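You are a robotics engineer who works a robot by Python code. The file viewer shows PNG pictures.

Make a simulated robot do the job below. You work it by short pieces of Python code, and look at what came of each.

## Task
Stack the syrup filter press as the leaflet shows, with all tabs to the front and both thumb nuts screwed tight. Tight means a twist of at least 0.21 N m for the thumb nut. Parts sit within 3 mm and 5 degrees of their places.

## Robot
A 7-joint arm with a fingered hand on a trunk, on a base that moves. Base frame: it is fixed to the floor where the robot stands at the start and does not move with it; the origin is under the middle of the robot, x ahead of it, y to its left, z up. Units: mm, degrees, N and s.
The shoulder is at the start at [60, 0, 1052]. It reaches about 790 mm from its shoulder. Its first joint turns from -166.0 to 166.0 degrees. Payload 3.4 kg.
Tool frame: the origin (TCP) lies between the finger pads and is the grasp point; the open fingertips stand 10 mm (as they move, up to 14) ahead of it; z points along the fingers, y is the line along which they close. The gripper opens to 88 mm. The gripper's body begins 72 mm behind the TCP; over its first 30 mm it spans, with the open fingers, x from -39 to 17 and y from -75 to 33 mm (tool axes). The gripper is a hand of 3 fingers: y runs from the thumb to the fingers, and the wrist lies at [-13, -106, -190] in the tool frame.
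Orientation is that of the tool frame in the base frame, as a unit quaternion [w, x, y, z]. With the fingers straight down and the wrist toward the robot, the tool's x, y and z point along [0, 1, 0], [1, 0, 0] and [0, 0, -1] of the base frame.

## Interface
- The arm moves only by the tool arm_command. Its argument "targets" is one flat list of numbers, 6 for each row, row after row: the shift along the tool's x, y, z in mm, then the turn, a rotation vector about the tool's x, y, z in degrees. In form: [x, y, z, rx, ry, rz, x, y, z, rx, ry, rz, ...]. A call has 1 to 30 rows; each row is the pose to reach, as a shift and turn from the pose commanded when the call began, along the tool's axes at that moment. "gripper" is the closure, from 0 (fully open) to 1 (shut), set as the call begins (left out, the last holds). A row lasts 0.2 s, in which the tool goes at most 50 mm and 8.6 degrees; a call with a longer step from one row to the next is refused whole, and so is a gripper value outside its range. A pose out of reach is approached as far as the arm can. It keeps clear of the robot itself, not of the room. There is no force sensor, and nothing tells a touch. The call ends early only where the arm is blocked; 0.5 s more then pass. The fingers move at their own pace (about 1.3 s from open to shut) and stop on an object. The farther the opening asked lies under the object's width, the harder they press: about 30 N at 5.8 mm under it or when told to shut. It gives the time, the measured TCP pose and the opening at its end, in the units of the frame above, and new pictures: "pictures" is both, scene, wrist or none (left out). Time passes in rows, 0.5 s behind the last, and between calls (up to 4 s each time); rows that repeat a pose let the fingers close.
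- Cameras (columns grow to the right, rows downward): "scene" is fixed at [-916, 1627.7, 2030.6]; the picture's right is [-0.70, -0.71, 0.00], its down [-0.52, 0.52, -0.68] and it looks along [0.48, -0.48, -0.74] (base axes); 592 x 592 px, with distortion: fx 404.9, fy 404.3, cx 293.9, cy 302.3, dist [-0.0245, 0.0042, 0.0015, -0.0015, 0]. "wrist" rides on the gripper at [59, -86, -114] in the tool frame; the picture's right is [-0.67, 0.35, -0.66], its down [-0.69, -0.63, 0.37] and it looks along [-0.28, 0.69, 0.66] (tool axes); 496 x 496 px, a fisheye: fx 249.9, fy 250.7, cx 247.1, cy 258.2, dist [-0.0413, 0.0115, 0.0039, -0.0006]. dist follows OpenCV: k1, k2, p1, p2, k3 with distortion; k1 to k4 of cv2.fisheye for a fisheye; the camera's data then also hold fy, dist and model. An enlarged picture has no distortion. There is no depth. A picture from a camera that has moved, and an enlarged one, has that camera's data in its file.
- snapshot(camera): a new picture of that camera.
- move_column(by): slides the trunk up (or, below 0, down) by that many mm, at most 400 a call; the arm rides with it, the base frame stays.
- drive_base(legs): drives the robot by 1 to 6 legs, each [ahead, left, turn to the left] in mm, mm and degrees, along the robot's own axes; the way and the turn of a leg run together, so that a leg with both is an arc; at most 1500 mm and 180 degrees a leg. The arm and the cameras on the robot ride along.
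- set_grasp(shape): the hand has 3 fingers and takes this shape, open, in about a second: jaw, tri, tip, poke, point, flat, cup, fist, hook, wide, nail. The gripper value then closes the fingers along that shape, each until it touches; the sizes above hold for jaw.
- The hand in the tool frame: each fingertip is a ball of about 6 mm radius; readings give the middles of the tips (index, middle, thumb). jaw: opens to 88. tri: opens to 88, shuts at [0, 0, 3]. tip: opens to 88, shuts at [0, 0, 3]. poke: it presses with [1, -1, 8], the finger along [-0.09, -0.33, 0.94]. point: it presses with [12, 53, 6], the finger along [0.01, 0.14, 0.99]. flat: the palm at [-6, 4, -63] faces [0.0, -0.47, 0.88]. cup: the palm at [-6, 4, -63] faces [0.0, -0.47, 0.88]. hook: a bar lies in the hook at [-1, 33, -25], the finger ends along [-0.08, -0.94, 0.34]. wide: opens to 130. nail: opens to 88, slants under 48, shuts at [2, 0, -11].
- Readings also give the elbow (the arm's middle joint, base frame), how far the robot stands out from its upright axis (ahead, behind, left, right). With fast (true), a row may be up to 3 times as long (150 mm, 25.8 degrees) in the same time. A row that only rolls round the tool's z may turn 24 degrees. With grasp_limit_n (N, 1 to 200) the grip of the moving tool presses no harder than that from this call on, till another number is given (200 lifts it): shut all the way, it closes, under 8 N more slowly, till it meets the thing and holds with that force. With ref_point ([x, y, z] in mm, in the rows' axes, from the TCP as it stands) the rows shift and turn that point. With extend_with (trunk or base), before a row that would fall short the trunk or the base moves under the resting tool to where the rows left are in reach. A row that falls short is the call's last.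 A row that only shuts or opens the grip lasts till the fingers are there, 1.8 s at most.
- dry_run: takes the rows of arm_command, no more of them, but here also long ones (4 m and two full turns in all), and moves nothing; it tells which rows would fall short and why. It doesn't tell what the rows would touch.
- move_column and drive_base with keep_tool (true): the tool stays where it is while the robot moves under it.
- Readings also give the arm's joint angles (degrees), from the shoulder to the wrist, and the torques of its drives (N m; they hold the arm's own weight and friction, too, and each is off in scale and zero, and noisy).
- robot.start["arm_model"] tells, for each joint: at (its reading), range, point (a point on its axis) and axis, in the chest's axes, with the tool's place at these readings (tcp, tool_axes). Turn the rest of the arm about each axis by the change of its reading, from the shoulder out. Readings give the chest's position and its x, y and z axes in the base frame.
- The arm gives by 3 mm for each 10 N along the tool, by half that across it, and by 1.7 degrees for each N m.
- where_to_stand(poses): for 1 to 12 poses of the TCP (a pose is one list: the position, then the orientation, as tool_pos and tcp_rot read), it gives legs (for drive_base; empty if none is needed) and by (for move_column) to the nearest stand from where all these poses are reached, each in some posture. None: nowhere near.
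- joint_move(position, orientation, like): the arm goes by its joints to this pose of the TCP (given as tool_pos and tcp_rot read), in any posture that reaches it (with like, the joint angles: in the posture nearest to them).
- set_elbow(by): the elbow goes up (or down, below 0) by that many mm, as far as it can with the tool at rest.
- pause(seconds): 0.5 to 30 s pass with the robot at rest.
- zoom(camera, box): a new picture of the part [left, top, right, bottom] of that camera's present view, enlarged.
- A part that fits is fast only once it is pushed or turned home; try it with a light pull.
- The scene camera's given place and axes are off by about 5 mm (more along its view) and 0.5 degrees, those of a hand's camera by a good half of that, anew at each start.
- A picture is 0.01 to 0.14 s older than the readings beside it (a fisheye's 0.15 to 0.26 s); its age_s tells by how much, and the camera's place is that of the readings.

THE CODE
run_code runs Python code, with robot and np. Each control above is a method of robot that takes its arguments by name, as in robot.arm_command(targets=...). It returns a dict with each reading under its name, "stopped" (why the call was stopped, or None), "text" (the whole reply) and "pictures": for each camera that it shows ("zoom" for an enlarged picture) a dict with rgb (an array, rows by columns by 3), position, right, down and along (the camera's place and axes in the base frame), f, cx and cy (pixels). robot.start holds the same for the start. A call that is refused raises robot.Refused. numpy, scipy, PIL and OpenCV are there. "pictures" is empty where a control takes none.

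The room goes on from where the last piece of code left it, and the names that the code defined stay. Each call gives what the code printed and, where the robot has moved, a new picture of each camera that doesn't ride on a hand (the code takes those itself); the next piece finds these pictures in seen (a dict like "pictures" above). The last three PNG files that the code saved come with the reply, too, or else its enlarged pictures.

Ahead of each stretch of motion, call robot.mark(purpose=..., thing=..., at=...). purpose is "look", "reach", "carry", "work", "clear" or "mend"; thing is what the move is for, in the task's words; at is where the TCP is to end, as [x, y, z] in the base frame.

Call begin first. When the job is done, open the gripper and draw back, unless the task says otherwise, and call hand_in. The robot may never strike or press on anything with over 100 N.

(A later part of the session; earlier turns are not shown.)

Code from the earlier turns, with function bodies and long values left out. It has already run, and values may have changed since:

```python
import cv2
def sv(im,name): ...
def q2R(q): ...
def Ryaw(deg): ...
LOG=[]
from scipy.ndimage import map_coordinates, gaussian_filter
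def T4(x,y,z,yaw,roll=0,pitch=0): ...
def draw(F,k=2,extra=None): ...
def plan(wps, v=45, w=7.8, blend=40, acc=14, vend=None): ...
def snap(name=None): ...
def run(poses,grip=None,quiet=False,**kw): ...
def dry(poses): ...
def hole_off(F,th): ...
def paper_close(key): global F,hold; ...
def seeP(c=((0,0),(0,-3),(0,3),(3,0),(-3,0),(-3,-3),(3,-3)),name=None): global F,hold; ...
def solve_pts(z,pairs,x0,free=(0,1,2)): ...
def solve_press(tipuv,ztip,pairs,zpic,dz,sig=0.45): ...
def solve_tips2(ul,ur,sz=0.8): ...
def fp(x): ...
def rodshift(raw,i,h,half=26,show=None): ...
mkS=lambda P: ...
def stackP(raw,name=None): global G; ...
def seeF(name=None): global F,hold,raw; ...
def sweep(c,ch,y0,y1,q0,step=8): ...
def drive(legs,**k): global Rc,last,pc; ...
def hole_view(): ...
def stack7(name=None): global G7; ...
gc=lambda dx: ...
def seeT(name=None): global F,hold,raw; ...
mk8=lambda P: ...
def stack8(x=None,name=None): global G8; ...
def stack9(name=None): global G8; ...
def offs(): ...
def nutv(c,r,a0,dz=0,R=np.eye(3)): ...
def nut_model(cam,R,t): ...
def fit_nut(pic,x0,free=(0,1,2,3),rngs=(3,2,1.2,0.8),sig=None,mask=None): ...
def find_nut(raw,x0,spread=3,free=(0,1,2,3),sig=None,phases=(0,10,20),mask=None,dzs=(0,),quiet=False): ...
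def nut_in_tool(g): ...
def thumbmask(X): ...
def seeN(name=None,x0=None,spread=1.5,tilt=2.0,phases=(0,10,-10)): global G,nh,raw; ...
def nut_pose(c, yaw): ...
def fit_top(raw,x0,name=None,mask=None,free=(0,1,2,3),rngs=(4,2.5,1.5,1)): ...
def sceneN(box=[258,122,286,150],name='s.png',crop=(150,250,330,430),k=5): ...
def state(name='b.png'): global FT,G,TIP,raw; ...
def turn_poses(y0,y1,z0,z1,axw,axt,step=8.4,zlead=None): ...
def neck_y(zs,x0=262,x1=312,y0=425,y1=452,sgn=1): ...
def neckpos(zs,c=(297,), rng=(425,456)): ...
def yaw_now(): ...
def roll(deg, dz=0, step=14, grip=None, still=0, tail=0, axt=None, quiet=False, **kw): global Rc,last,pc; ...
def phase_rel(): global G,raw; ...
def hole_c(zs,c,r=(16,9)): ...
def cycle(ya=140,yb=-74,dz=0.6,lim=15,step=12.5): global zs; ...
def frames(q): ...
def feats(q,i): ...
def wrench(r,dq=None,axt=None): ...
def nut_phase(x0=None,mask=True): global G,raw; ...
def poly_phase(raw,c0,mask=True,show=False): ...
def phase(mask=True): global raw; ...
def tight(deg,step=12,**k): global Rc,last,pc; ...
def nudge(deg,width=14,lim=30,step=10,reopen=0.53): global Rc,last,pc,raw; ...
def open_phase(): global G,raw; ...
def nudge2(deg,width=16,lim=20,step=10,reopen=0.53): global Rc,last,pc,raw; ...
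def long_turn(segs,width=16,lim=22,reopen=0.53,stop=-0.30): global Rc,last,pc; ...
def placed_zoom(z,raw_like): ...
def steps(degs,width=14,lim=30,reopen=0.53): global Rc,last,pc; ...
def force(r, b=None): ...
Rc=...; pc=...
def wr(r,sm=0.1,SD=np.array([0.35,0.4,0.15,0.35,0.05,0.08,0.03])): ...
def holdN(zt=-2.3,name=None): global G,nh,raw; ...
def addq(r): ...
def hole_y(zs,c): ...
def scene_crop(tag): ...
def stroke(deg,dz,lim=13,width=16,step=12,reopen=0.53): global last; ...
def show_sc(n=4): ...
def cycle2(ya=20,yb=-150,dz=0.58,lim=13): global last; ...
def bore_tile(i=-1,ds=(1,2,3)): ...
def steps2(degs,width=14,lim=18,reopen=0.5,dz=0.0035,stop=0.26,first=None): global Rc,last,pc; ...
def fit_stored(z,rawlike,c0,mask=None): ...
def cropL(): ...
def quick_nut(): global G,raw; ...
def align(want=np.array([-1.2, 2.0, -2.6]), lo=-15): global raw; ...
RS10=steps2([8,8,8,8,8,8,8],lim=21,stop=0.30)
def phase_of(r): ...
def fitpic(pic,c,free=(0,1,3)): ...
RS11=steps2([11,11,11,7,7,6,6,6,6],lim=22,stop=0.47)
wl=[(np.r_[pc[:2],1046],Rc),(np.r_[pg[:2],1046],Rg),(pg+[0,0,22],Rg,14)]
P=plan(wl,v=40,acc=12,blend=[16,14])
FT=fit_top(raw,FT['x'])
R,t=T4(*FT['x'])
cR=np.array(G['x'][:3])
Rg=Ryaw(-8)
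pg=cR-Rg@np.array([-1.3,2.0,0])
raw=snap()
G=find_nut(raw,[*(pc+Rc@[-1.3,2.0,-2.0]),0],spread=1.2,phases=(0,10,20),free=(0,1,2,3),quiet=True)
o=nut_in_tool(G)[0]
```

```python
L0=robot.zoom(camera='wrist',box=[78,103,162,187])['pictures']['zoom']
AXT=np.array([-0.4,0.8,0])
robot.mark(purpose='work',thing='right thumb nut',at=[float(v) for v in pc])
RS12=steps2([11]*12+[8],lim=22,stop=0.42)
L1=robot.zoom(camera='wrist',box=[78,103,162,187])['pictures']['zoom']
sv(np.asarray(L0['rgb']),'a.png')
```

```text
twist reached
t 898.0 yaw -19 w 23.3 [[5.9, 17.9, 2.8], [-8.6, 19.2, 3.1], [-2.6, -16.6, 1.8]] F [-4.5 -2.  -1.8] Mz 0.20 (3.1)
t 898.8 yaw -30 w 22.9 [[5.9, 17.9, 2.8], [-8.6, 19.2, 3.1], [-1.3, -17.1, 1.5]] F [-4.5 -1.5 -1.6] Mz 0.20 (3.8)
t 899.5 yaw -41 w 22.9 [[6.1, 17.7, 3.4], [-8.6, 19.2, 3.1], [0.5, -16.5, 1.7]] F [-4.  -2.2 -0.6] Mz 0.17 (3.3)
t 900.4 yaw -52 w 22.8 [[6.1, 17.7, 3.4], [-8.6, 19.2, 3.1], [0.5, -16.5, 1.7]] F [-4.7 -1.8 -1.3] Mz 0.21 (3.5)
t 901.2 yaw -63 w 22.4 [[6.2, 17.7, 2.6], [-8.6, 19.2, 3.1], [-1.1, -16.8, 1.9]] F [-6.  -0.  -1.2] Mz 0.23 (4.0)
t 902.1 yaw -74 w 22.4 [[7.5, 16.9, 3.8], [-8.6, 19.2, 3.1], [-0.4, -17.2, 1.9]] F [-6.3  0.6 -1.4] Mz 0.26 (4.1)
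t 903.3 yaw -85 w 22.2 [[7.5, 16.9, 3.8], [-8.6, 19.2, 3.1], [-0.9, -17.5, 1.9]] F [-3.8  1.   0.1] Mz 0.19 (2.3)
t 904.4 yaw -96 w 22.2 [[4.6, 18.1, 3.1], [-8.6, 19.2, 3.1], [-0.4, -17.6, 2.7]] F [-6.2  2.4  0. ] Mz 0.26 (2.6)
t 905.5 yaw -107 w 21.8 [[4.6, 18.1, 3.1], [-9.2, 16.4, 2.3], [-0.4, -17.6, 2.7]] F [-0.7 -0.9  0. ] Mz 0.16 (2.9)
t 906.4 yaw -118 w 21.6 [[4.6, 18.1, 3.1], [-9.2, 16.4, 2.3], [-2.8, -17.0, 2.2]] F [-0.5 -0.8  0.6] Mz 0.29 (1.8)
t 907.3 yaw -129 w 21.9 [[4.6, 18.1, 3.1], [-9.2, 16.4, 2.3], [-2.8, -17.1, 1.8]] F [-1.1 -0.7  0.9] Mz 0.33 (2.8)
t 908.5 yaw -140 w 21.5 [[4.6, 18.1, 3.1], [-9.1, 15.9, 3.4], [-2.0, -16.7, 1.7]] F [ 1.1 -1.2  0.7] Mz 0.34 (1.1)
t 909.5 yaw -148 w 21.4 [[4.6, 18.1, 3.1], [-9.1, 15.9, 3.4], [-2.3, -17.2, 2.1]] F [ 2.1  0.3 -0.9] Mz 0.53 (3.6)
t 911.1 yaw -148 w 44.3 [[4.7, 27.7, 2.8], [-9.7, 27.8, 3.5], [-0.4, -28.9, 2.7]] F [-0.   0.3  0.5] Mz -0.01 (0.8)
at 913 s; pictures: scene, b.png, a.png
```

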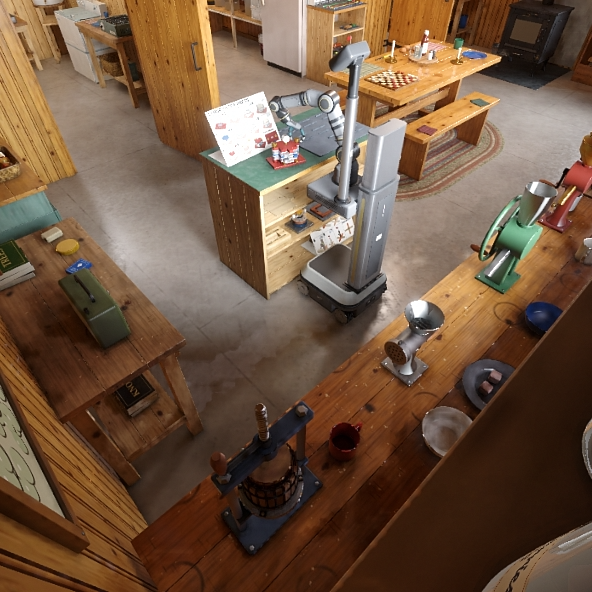

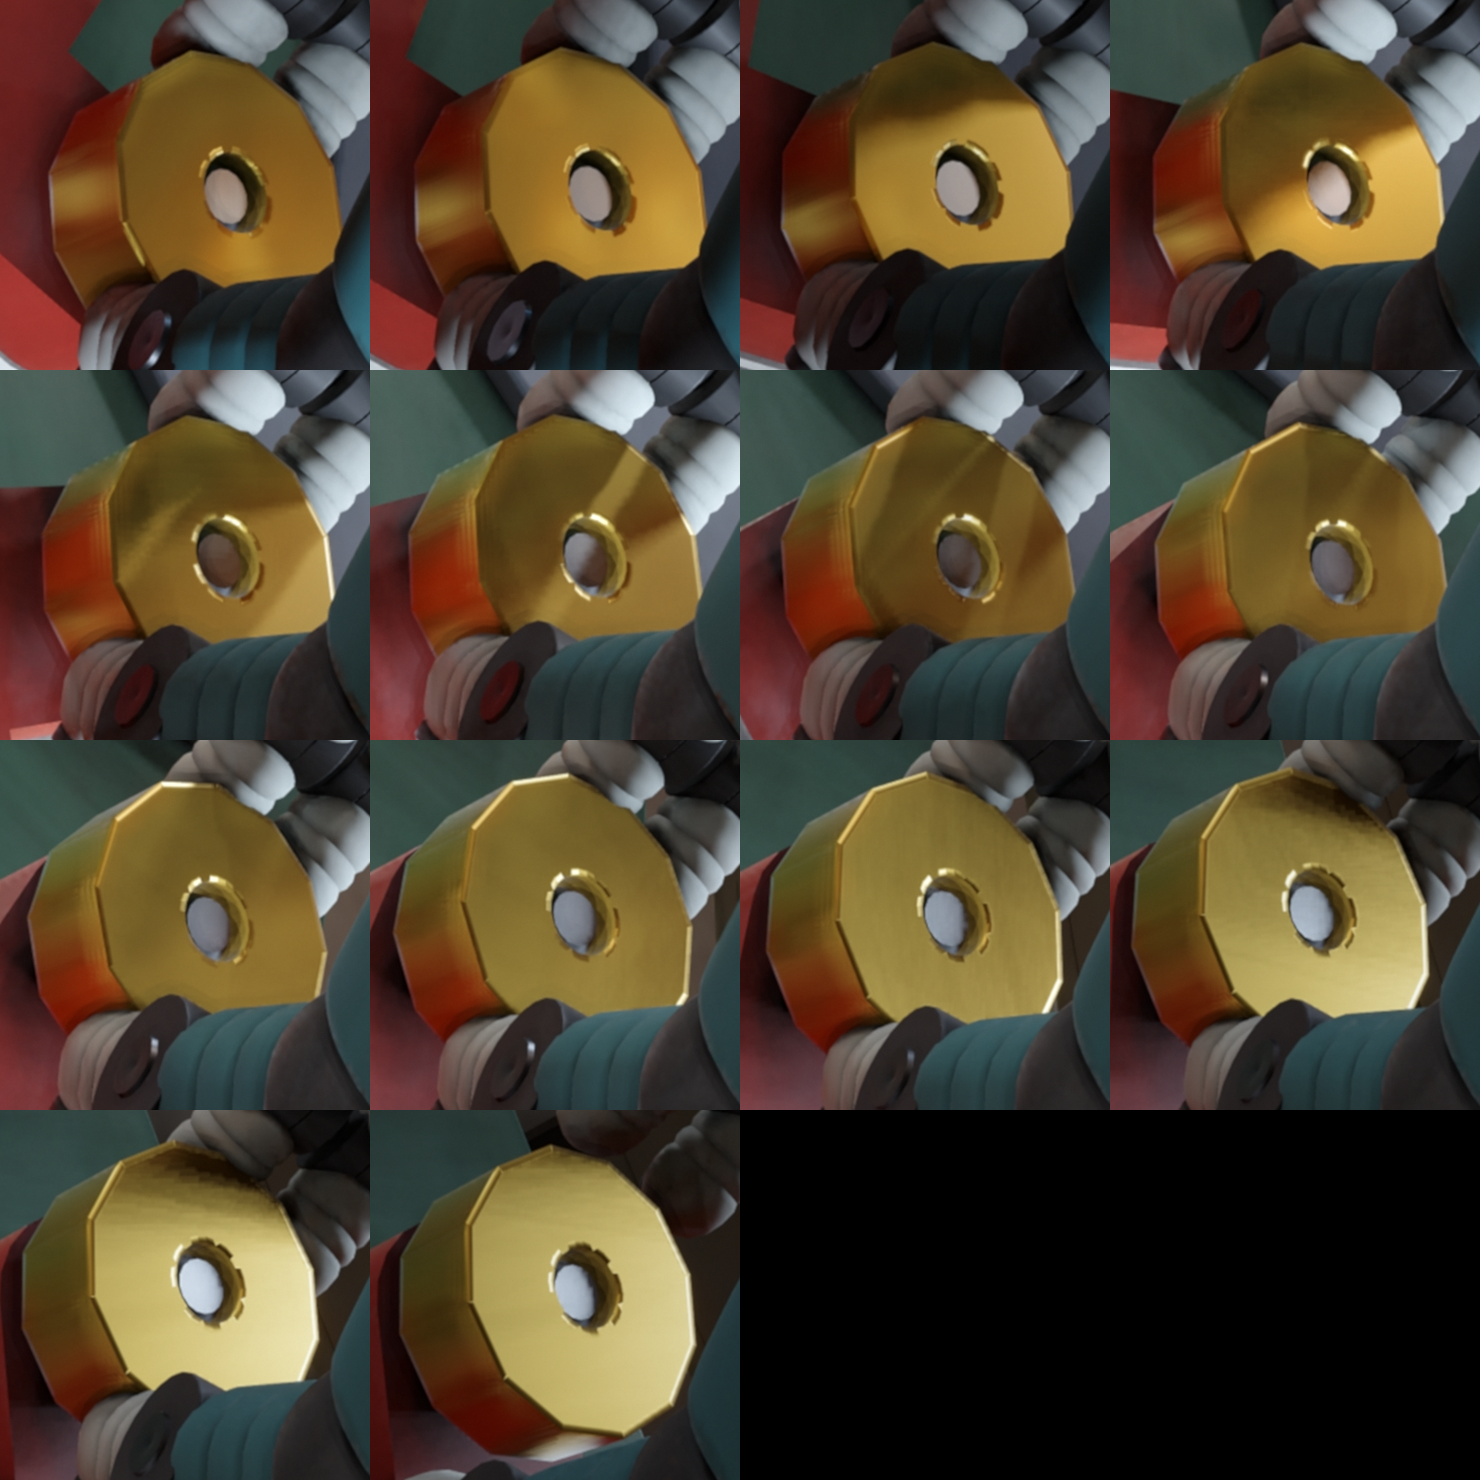

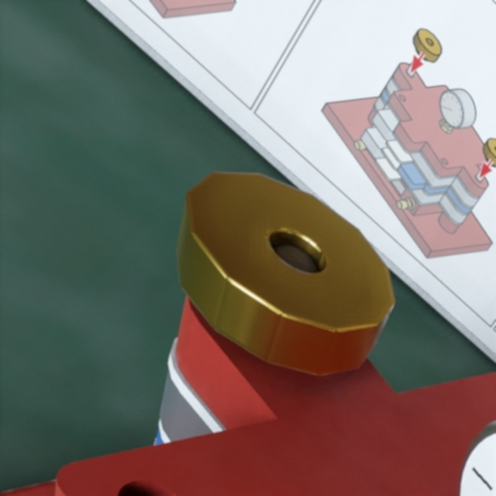

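```python
from PIL import Image
def boreview(r,o=(-0.9,2.0,-2.6),half=7,S=40):
    pic=r['z']; c=np.array(r['tool_pos'])+q2R(r['tcp_rot'])@np.array(o)
    best=None
    for dx in (-1.5,0,1.5):
        for dy in (-1.5,0,1.5):
            for p_ in (0,10,20):
                try:
                    g=fit_nut(pic,[*(c+[dx,dy,0]),p_],free=(0,1,2,3),rngs=(2.0,1.5,1.0,0.8))
                    if best is None or g['n']-100*g['rms']>best['n']-100*best['rms']: best=g
                except Exception: pass
    c=np.array(best['x'][:3]); cam=np.array(pic['position']); v=cam-c; el=np.degrees(np.arctan2(v[2],np.hypot(*v[:2])))
    u=np.r_[v[:2],0]; u/=np.linalg.norm(u); w=np.cross([0,0,1],u)
    a=np.arange(-half*S,half*S)/S; A,Bb=np.meshgrid(a,a)
    Pw=c+A[...,None]*u+Bb[...,None]*w
    d=Pw-cam; X=d@np.array(pic['right']); Y=d@np.array(pic['down']); Z=d@np.array(pic['along'])
    mx=(pic['f']*X/Z+pic['cx']).astype(np.float32); my=(pic['f']*Y/Z+pic['cy']).astype(np.float32)
    im=cv2.remap(np.asarray(pic['rgb']),mx,my,cv2.INTER_CUBIC).astype(float); im=np.clip((im/ np.percentile(im,99))**0.7*255,0,255).astype(np.uint8)
    for k in range(-half,half+1): im[:12 if k else 30,min((k+half)*S,2*half*S-1)]=[0,255,0]
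    print(best['x'][:4].round(2),best['n'],'elev %.1f'%el)
    return im
import cv2
ims=[boreview(r) for r in (RS11[-1],RS11[1],RS10[-1],RS12[0],RS12[8],RS12[-1])]
sv(np.vstack([np.hstack(ims[:3]),np.hstack(ims[3:])]),'a.png')
```

```text
[697.88 227.46 981.69  11.18] 37 elev 46.3
[694.46 225.83 981.77  -7.22] 30 elev 46.0
[697.   227.12 982.51  13.24] 37 elev 46.2
[657.44  92.3  982.88  17.75] 28 elev 45.9
[651.41  90.07 982.64  -1.82] 36 elev 46.6
[649.12  91.44 982.7   33.95] 47 elev 46.4
at 913 s; pictures: a.png
```

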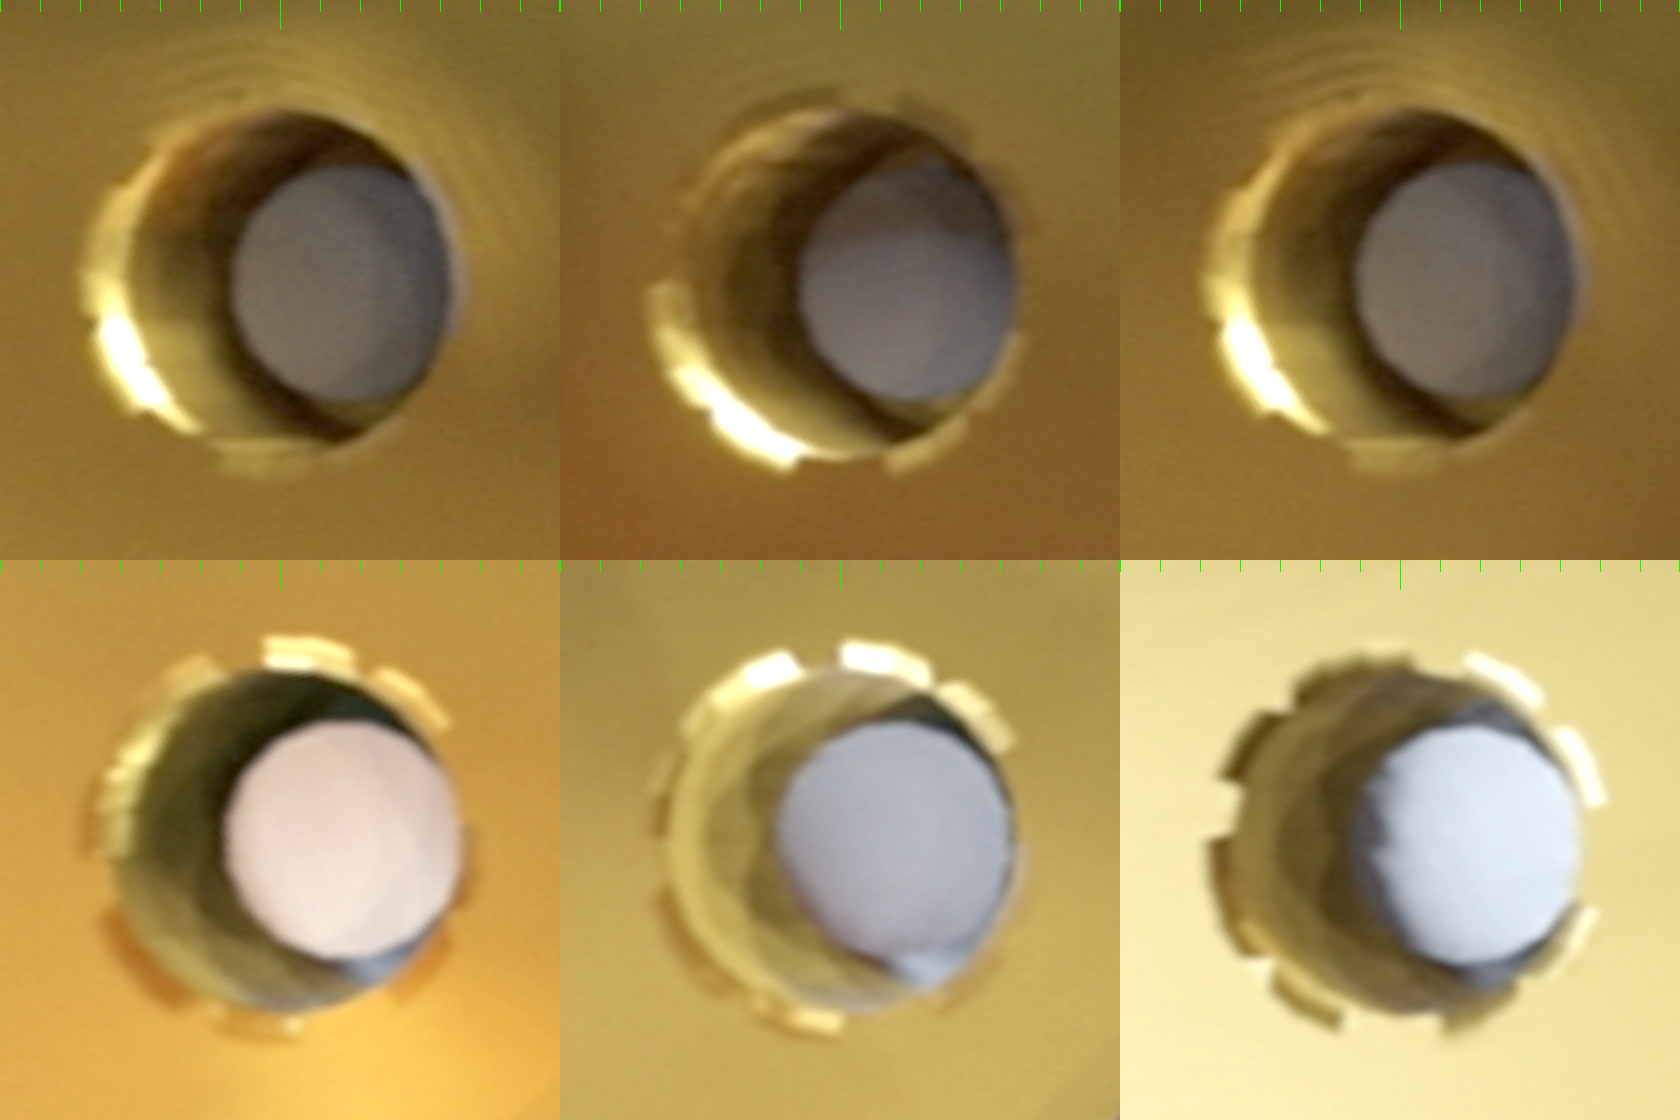

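```python
def tiles(idx,name,n=5):
    Z_=[]
    for i in idx:
        r=LOG[i]; im=np.ascontiguousarray(np.asarray(r['z']['rgb'])[30:400,40:410]).copy(); R=q2R(r['tcp_rot'])
        cv2.putText(im,'%d y%.0f'%(i,np.degrees(np.arctan2(R[1,1],R[0,1]))),(5,20),0,0.7,(255,255,255),2); Z_.append(im)
    while len(Z_)%n: Z_.append(np.zeros_like(Z_[0]))
    sv(np.vstack([np.hstack(Z_[k:k+n]) for k in range(0,len(Z_),n)]),name)
tiles(list(range(240,250))+list(range(229,234)),'a.png')
tiles([318,319,320,323,324,325,326,327,328]+list(range(331,341)),'b.png')
```

```text
at 913 s; pictures: a.png, b.png
```

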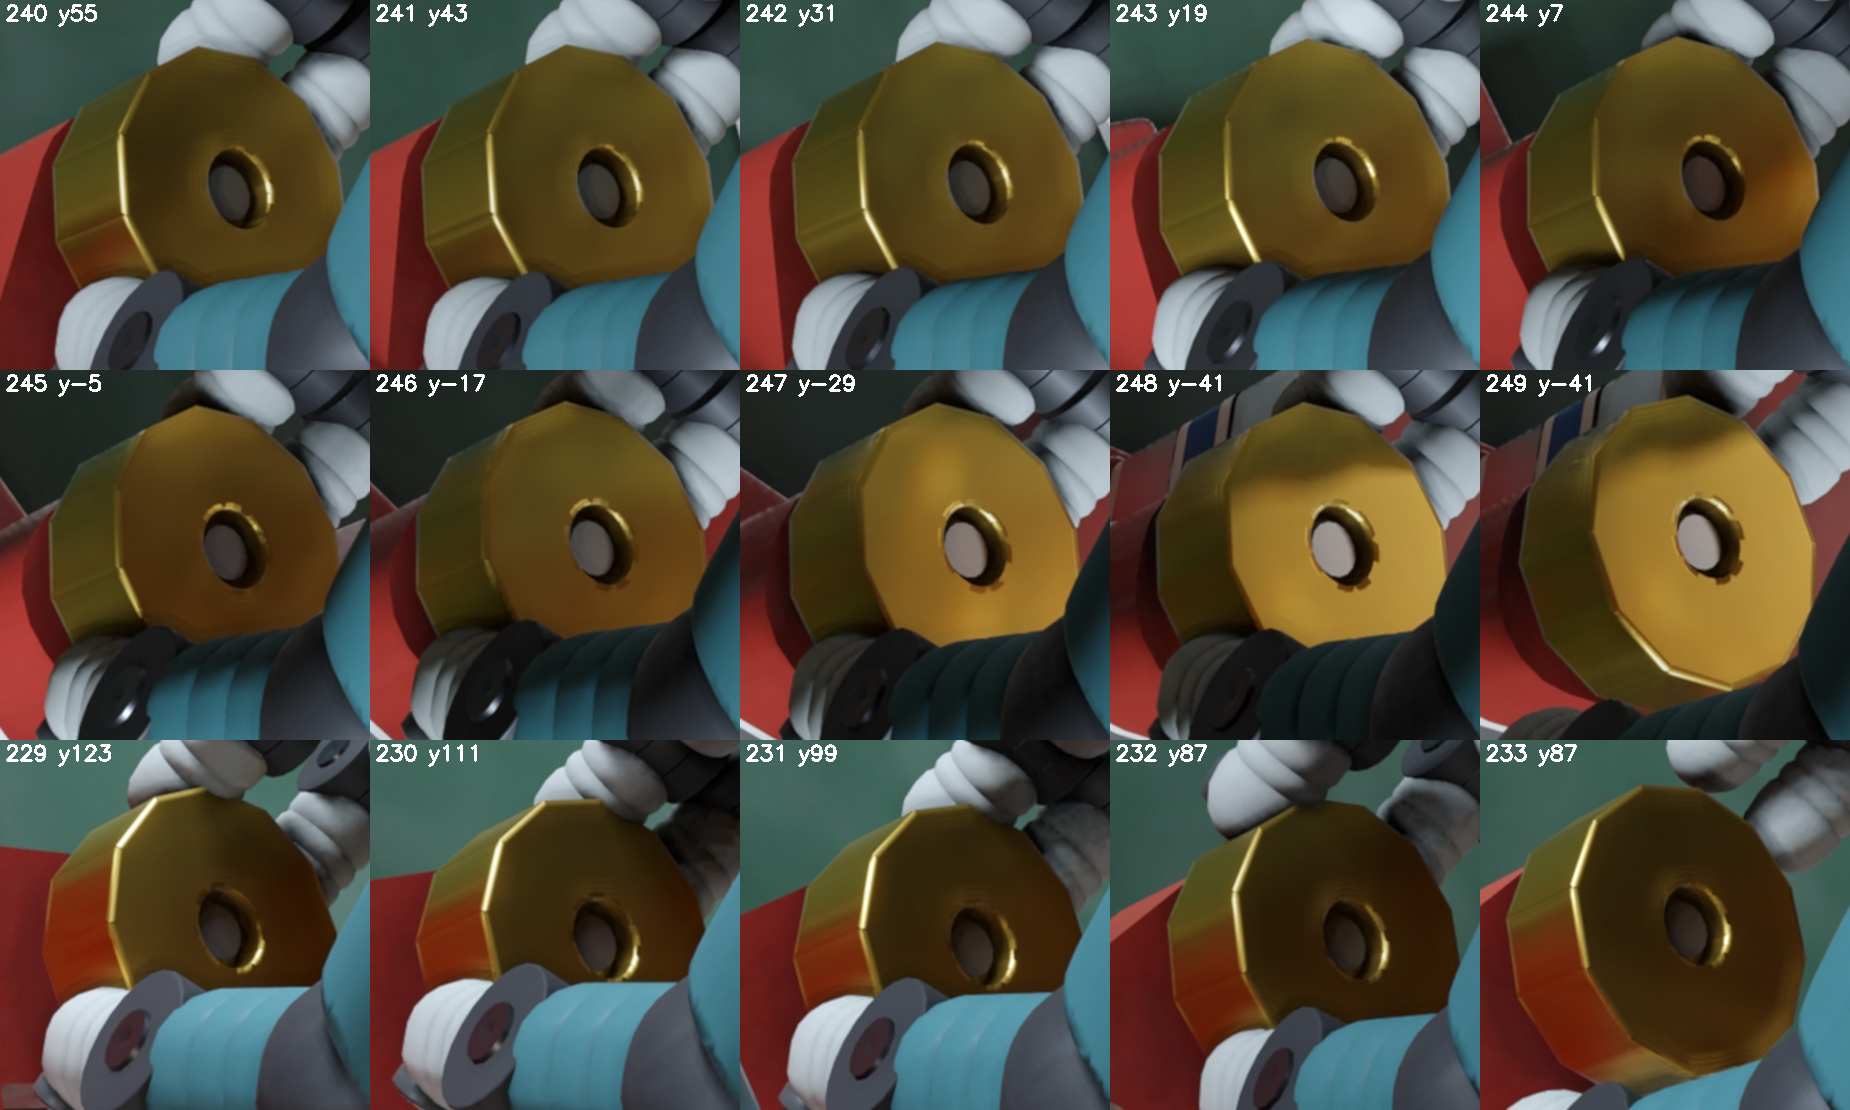

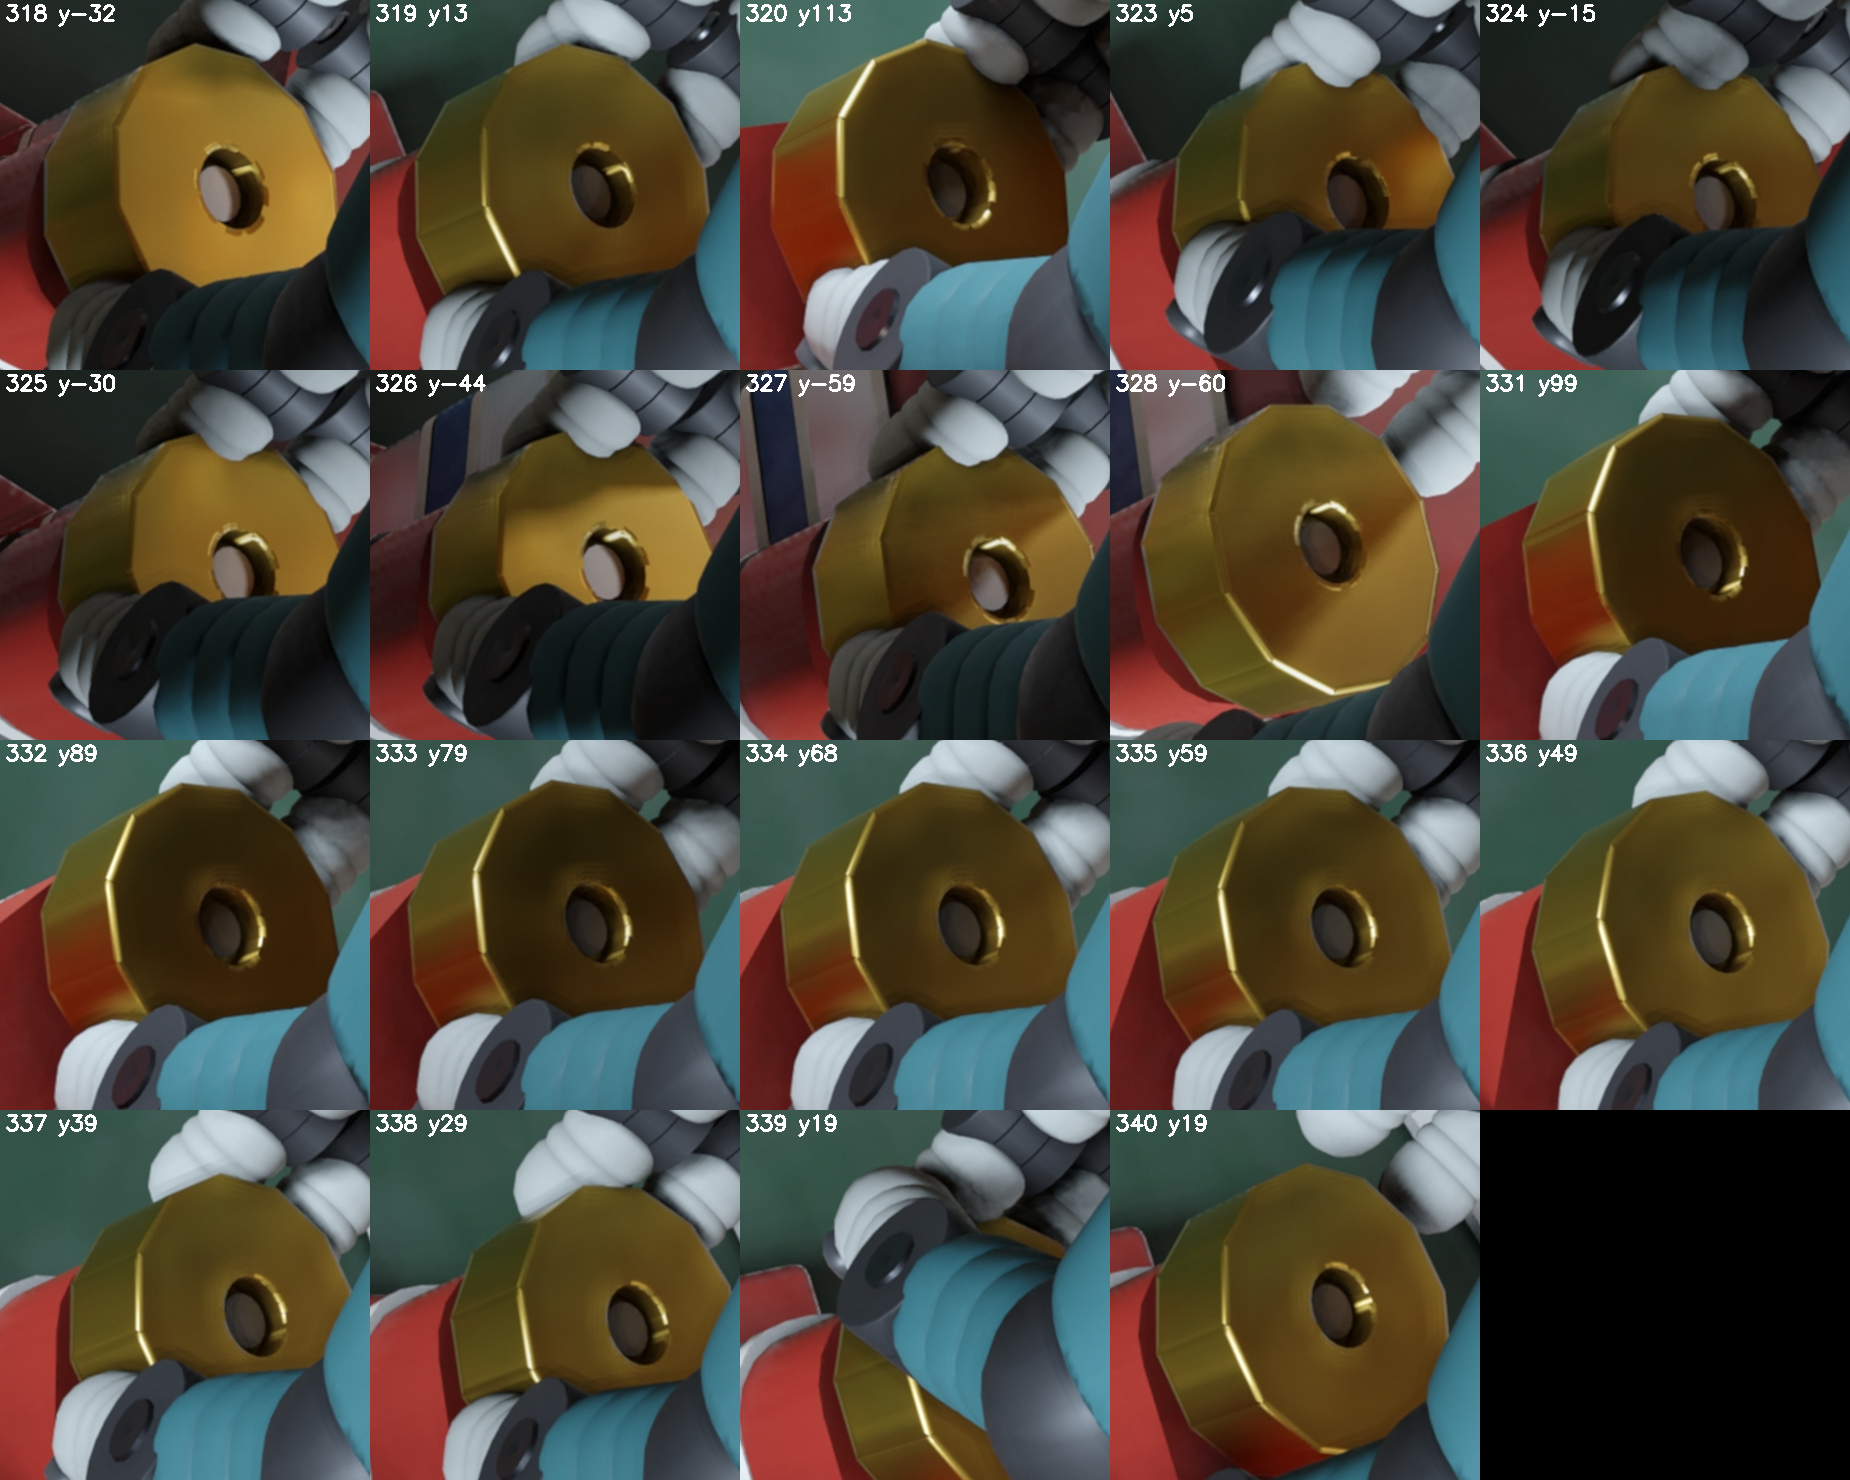

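```python
idx=[227,233,240,248,249,318,320,328,340,279,296,313]
ims=[]
for i in idx:
    im=np.ascontiguousarray(boreview(LOG[i],half=6)); cv2.putText(im,str(i),(5,60),0,1.0,(255,255,255),2); ims.append(im)
sv(np.vstack([np.hstack(ims[k:k+4]) for k in (0,4,8)]),'a.png')
```

```text
[698.43 222.06 982.5   20.34] 36 elev 46.3
[695.45 230.56 983.7    8.69] 37 elev 46.5
[699.15 229.17 981.64   0.14] 24 elev 45.9
[699.79 222.07 980.25  -7.41] 25 elev 45.7
[699.76 222.4  981.26  13.75] 38 elev 45.6
[696.76 225.64 990.45  27.37] 24 elev 45.4
[694.18 227.03 984.26  -5.06] 25 elev 46.3
[699.76 219.86 981.91  11.86] 44 elev 46.3
[698.97 223.85 982.72  20.06] 31 elev 45.9
[644.72  96.05 981.96  17.4 ] 32 elev 46.0
[645.31  94.47 982.53  24.03] 37 elev 46.1
[647.94  93.04 982.43  17.7 ] 37 elev 45.8
at 913 s; pictures: a.png
```

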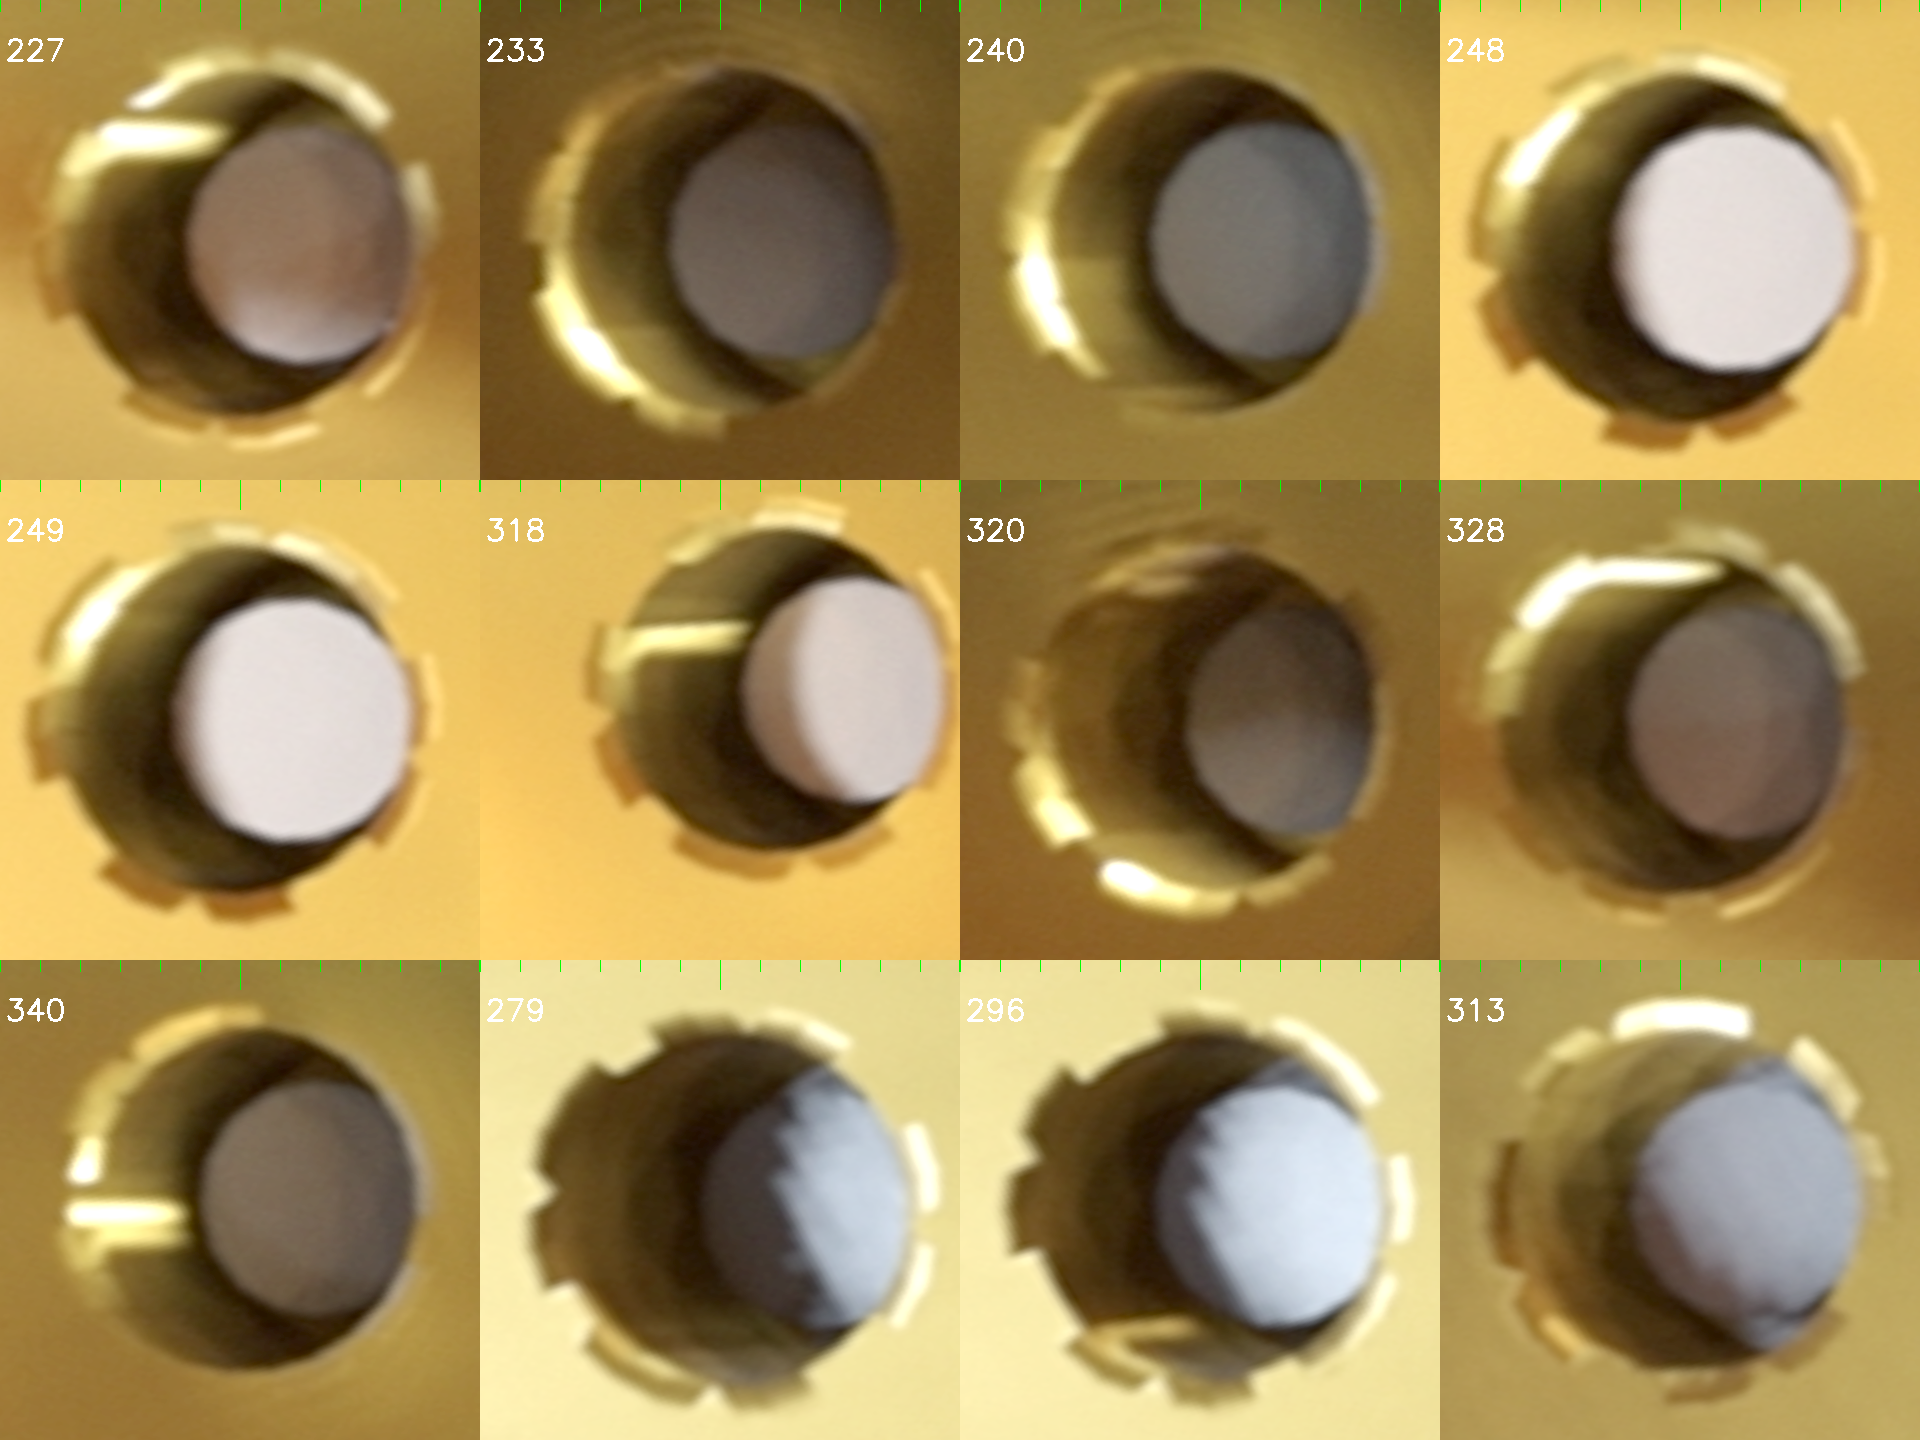

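```python
from scipy.optimize import least_squares
def nutfit(r):
    pic=r['z']; best=None
    # start from the picture itself: a ray through the bore's usual place, 150 mm out
    cam=np.array(pic['position'])
    for (u,v) in ((270,215),(275,245),(262,200)):
        d=np.array(pic['along'])+np.array(pic['right'])*(u-pic['cx'])/pic['f']+np.array(pic['down'])*(v-pic['cy'])/pic['f']
        c=cam+d*(-111.3/d[2])
        for p_ in (0,10,20):
            try:
                g=fit_nut(pic,[*c,p_],free=(0,1,3),rngs=(2.5,1.5,1.0,0.8))
                if best is None or g['n']-100*g['rms']>best['n']-100*best['rms']: best=g
            except Exception: pass
    return best
def rect_tile(pic,c,half=6,S=40):
    cam=np.array(pic['position']); v=cam-c; u=np.r_[v[:2],0]; u/=np.linalg.norm(u); w=np.cross([0,0,1],u)
    a=np.arange(-half*S,half*S)/S; A,Bb=np.meshgrid(a,a); d=c+A[...,None]*u+Bb[...,None]*w-cam
    Z=d@np.array(pic['along']); mx=(pic['f']*(d@np.array(pic['right']))/Z+pic['cx']).astype(np.float32); my=(pic['f']*(d@np.array(pic['down']))/Z+pic['cy']).astype(np.float32)
    return cv2.remap(np.asarray(pic['rgb']),mx,my,cv2.INTER_CUBIC).astype(float)
def circfit(ch,c0,r0,angs,rng=22,sign=-1,rfix=None):
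    c=np.array(c0,float); r=r0
    for it,rg in enumerate((rng,12,8)):
        P=[]
        for a in np.radians(angs):
            s=np.arange(r-rg,r+rg+0.1,0.5); e=np.array([np.cos(a),np.sin(a)])
            pr=map_coordinates(ch,[c[1]+s*e[1],c[0]+s*e[0]],order=1); g=np.gradient(pr)*sign if sign else abs(np.gradient(pr)); k=np.argmax(g)
            if 0<k<len(s)-1: P.append(c+s[k]*e)
        P=np.array(P)
        f=lambda x:np.r_[np.linalg.norm(P-x[:2],axis=1)-x[2],0.15*(x[2]-r0)]
        x=least_squares(f,[*c,r],loss='soft_l1',f_scale=1.5).x; c=x[:2]; r=x[2]
    return c,r,np.median(abs(f(x)))
DEP={}
for i in [k for k in range(len(LOG)) if 'z' in LOG[k] and LOG[k]['clock']>350]:
    r=LOG[i]
    try:
        g=nutfit(r); T=rect_tile(r['z'],np.array(g['x'][:3])); ch=gaussian_filter(T[...,2],2.5)
        # coarse: best disc along x
        sc=[]
        for x0 in range(270,350,3):
            for y0 in range(222,260,4):
                a=np.radians(np.arange(80,281,10)); sc.append((np.mean(np.log(8+map_coordinates(ch,[y0+108*np.sin(a),x0+108*np.cos(a)],order=1))-np.log(8+map_coordinates(ch,[y0+128*np.sin(a),x0+128*np.cos(a)],order=1))),x0,y0))
        _,x0,y0=max(sc); c,rr,e=circfit(ch,(x0,y0),118,np.arange(75,286,4),rng=14)
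        R_=q2R(r['tcp_rot']); DEP[i]=(c,rr,e,g)
        print(i,'t%.0f'%r['clock'],'y%.0f'%np.degrees(np.arctan2(R_[1,1],R_[0,1])),'n',g['n'],'ph %.0f'%(g['x'][3]%30),'depth %.2f'%((c[0]-240)/40*1.04),'lat %.2f'%((c[1]-240)/40),'r %.0f e %.1f'%(rr,e))
    except Exception as ex: print(i,'fail',ex)
```

```text
221 t522 y-18 n 34 ph 0 depth 1.90 lat -0.07 r 117 e 0.5
222 t523 y-26 n 24 ph 29 depth 1.97 lat -0.09 r 117 e 0.5
223 t523 y-34 n 31 ph 26 depth 1.92 lat 0.12 r 118 e 0.5
224 t525 y-42 n 30 ph 19 depth 1.80 lat -0.05 r 117 e 0.5
225 t526 y-50 n 37 ph 7 depth 1.72 lat -0.16 r 117 e 0.5
226 t526 y-58 n 41 ph 29 depth 1.67 lat -0.14 r 116 e 0.6
227 t528 y-58 n 35 ph 22 depth 1.71 lat -0.30 r 116 e 0.5
229 t536 y123 n 28 ph 29 depth 1.41 lat -0.27 r 113 e 0.5
230 t537 y111 n 20 ph 4 depth 1.40 lat 0.30 r 113 e 1.0
231 t538 y99 n 22 ph 9 depth 1.77 lat 0.14 r 113 e 0.8
232 t539 y87 n 33 ph 5 depth 1.75 lat -0.21 r 113 e 0.9
233 t541 y87 n 35 ph 7 depth 1.78 lat -0.01 r 113 e 0.6
240 t552 y55 n 23 ph 29 depth 1.94 lat -0.14 r 115 e 0.5
241 t552 y43 n 24 ph 18 depth 1.83 lat -0.12 r 115 e 0.5
242 t553 y31 n 22 ph 6 depth 1.86 lat -0.08 r 116 e 0.5
243 t554 y19 n 26 ph 20 depth 1.77 lat -0.01 r 116 e 0.5
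244 t555 y7 n 28 ph 7 depth 1.74 lat 0.01 r 116 e 0.5
245 t556 y-5 n 30 ph 1 depth 1.73 lat 0.06 r 116 e 0.5
246 t557 y-17 n 28 ph 15 depth 1.68 lat 0.01 r 117 e 0.5
247 t558 y-29 n 18 ph 4 depth 1.75 lat -0.03 r 118 e 1.0
248 t559 y-41 n 28 ph 18 depth 1.69 lat 0.35 r 119 e 1.1
249 t561 y-41 n 40 ph 13 depth 1.62 lat 0.04 r 119 e 0.7
275 t649 y-90 n 30 ph 19 depth 2.47 lat -0.43 r 120 e 2.0
276 t650 y-110 n 31 ph 29 depth 2.63 lat -0.16 r 122 e 1.5
277 t651 y-130 n 30 ph 8 depth 2.91 lat 0.18 r 127 e 3.3
278 t652 y-150 n 25 ph 17 depth 2.42 lat -0.09 r 114 e 1.4
279 t654 y-150 n 27 ph 17 depth 2.37 lat -0.01 r 115 e 0.9
281 t659 y4 n 25 ph 4 depth 3.07 lat -0.03 r 127 e 1.9
282 t660 y-7 n 25 ph 23 depth 3.24 lat -0.48 r 122 e 2.0
283 t660 y-18 n 26 ph 9 depth 2.36 lat 0.04 r 118 e 0.8
284 t661 y-29 n 29 ph 28 depth 2.36 lat 0.11 r 118 e 0.9
285 t662 y-40 n 22 ph 16 depth 2.08 lat 0.09 r 118 e 1.0
286 t663 y-51 n 27 ph 9 depth 2.15 lat 0.09 r 116 e 0.7
287 t664 y-62 n 26 ph 27 depth 2.21 lat -0.05 r 121 e 1.6
288 t664 y-73 n 27 ph 18 depth 2.68 lat -0.11 r 128 e 2.6
289 t665 y-84 n 28 ph 4 depth 1.99 lat -0.31 r 122 e 1.3
290 t665 y-95 n 27 ph 24 depth 2.02 lat -0.06 r 117 e 1.5
291 t666 y-106 n 28 ph 12 depth 2.01 lat -0.04 r 119 e 1.5
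292 t667 y-117 n 28 ph 2 depth 2.13 lat 0.01 r 121 e 1.6
293 t667 y-128 n 32 ph 22 depth 1.94 lat 0.05 r 116 e 0.8
294 t668 y-139 n 25 ph 10 depth 1.91 lat 0.17 r 117 e 1.0
295 t668 y-150 n 26 ph 30 depth 1.87 lat -0.02 r 118 e 0.8
296 t670 y-150 n 34 ph 0 depth 2.04 lat -0.06 r 116 e 1.0
298 t674 y-8 n 31 ph 22 depth 2.00 lat -0.13 r 120 e 1.9
299 t675 y-16 n 32 ph 15 depth 1.84 lat 0.03 r 118 e 1.0
300 t675 y-24 n 29 ph 5 depth 1.87 lat -0.03 r 117 e 1.0
301 t676 y-32 n 26 ph 26 depth 1.83 lat 0.01 r 118 e 0.9
302 t677 y-40 n 19 ph 23 depth 1.83 lat -0.03 r 118 e 0.8
303 t678 y-48 n 27 ph 16 depth 1.71 lat -0.04 r 118 e 0.5
304 t679 y-56 n 31 ph 10 depth 1.63 lat -0.01 r 116 e 0.5
305 t679 y-64 n 27 ph 4 depth 1.67 lat -0.06 r 117 e 0.8
306 t680 y-72 n 27 ph 26 depth 2.02 lat -0.18 r 122 e 2.7
307 t681 y-80 n 26 ph 17 depth 1.58 lat -0.15 r 117 e 0.9
308 t682 y-88 n 28 ph 8 depth 1.70 lat -0.27 r 121 e 2.7
309 t683 y-96 n 32 ph 30 depth 1.48 lat 0.01 r 117 e 1.1
310 t684 y-104 n 30 ph 28 depth 1.64 lat -0.05 r 118 e 0.6
311 t685 y-112 n 27 ph 20 depth 1.47 lat -0.07 r 116 e 0.8
312 t686 y-119 n 26 ph 19 depth 1.52 lat 0.07 r 116 e 0.8
313 t687 y-120 n 42 ph 17 depth 1.85 lat 0.02 r 116 e 0.7
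318 t756 y-32 n 28 ph 1 depth 2.34 lat 0.19 r 118 e 0.5
319 t758 y13 n 28 ph 15 depth 2.29 lat 0.03 r 115 e 0.7
320 t760 y113 n 25 ph 23 depth 2.61 lat 0.06 r 114 e 1.0
323 t773 y5 n 20 ph 19 depth 0.52 lat -0.55 r 117 e 2.9
324 t774 y-15 n 21 ph 7 depth 1.10 lat -0.58 r 125 e 3.0
325 t775 y-30 n 16 ph 15 depth 1.41 lat -0.68 r 128 e 3.2
326 t777 y-44 n 18 ph 12 depth 1.82 lat -0.33 r 115 e 0.6
327 t778 y-59 n 16 ph 12 depth 0.59 lat -0.26 r 110 e 2.4
328 t780 y-60 n 35 ph 13 depth 1.65 lat -0.03 r 114 e 0.7
331 t809 y99 n 26 ph 18 depth 1.96 lat -0.03 r 112 e 1.2
332 t810 y89 n 29 ph 7 depth 1.87 lat 0.02 r 112 e 1.0
333 t810 y79 n 26 ph 26 depth 1.95 lat -0.14 r 115 e 0.5
334 t811 y68 n 25 ph 17 depth 1.91 lat -0.16 r 115 e 0.5
335 t812 y59 n 20 ph 10 depth 1.40 lat -0.05 r 115 e 0.5
336 t813 y49 n 25 ph 10 depth 1.97 lat -0.21 r 115 e 0.5
337 t813 y39 n 18 ph 10 depth 1.32 lat -0.10 r 116 e 0.5
338 t814 y29 n 12 ph 8 depth 0.88 lat -0.23 r 110 e 2.0
339 t815 y19 n 15 ph 7 depth 0.65 lat 0.45 r 117 e 2.7
340 t816 y19 n 31 ph 20 depth 2.01 lat -0.06 r 115 e 0.5
343 t830 y113 n 30 ph 27 depth 1.97 lat -0.00 r 115 e 0.8
344 t831 y104 n 32 ph 18 depth 1.65 lat -0.06 r 114 e 0.8
345 t832 y95 n 33 ph 14 depth 1.70 lat -0.17 r 113 e 0.7
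346 t832 y86 n 26 ph 10 depth 1.88 lat -0.03 r 114 e 0.6
347 t834 y86 n 33 ph 13 depth 1.94 lat -0.02 r 115 e 0.6
349 t849 y100 n 25 ph 20 depth 1.87 lat -0.02 r 113 e 1.0
350 t849 y92 n 26 ph 14 depth 1.88 lat -0.06 r 113 e 0.6
351 t850 y84 n 26 ph 11 depth 1.92 lat 0.03 r 114 e 0.6
352 t851 y76 n 25 ph 11 depth 1.87 lat -0.17 r 116 e 0.5
353 t852 y76 n 35 ph 13 depth 1.93 lat -0.13 r 115 e 0.6
355 t884 y126 n 30 ph 7 depth 1.88 lat -0.34 r 115 e 0.6
356 t885 y115 n 28 ph 23 depth 1.98 lat -0.05 r 115 e 0.7
357 t886 y104 n 29 ph 12 depth 1.91 lat -0.02 r 115 e 1.0
358 t887 y97 n 29 ph 10 depth 1.83 lat -0.01 r 114 e 0.9
359 t888 y90 n 26 ph 11 depth 1.83 lat -0.03 r 114 e 0.7
360 t889 y84 n 26 ph 11 depth 1.84 lat -0.13 r 115 e 0.6
361 t890 y79 n 25 ph 13 depth 1.84 lat 0.10 r 116 e 0.5
362 t890 y73 n 21 ph 17 depth 1.67 lat 0.15 r 115 e 0.5
363 t892 y72 n 30 ph 10 depth 1.98 lat -0.09 r 115 e 0.5
366 t898 y-19 n 33 ph 18 depth 1.56 lat -0.14 r 116 e 0.5
367 t899 y-30 n 27 ph 1 depth 1.79 lat -0.43 r 117 e 1.0
368 t900 y-41 n 24 ph 18 depth 1.78 lat -0.31 r 117 e 1.0
369 t900 y-52 n 29 ph 12 depth 1.63 lat 0.04 r 116 e 0.6
370 t901 y-63 n 31 ph 1 depth 1.45 lat -0.19 r 114 e 1.0
371 t902 y-73 n 29 ph 19 depth 1.64 lat -0.17 r 114 e 1.0
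372 t903 y-85 n 25 ph 12 depth 1.40 lat -0.47 r 116 e 0.8
373 t904 y-95 n 29 ph 1 depth 1.35 lat -0.46 r 114 e 1.1
374 t906 y-107 n 26 ph 14 depth 1.49 lat -0.05 r 115 e 0.7
375 t906 y-117 n 37 ph 21 depth 1.38 lat -0.04 r 111 e 0.9
376 t907 y-128 n 35 ph 20 depth 1.54 lat 0.03 r 116 e 0.5
377 t908 y-139 n 38 ph 11 depth 1.61 lat 0.10 r 116 e 0.9
378 t910 y-147 n 30 ph 3 depth 1.77 lat -0.01 r 116 e 0.7
379 t911 y-148 n 43 ph 8 depth 1.84 lat 0.24 r 116 e 0.9
at 913 s; pictures: none, as the robot has not moved
```

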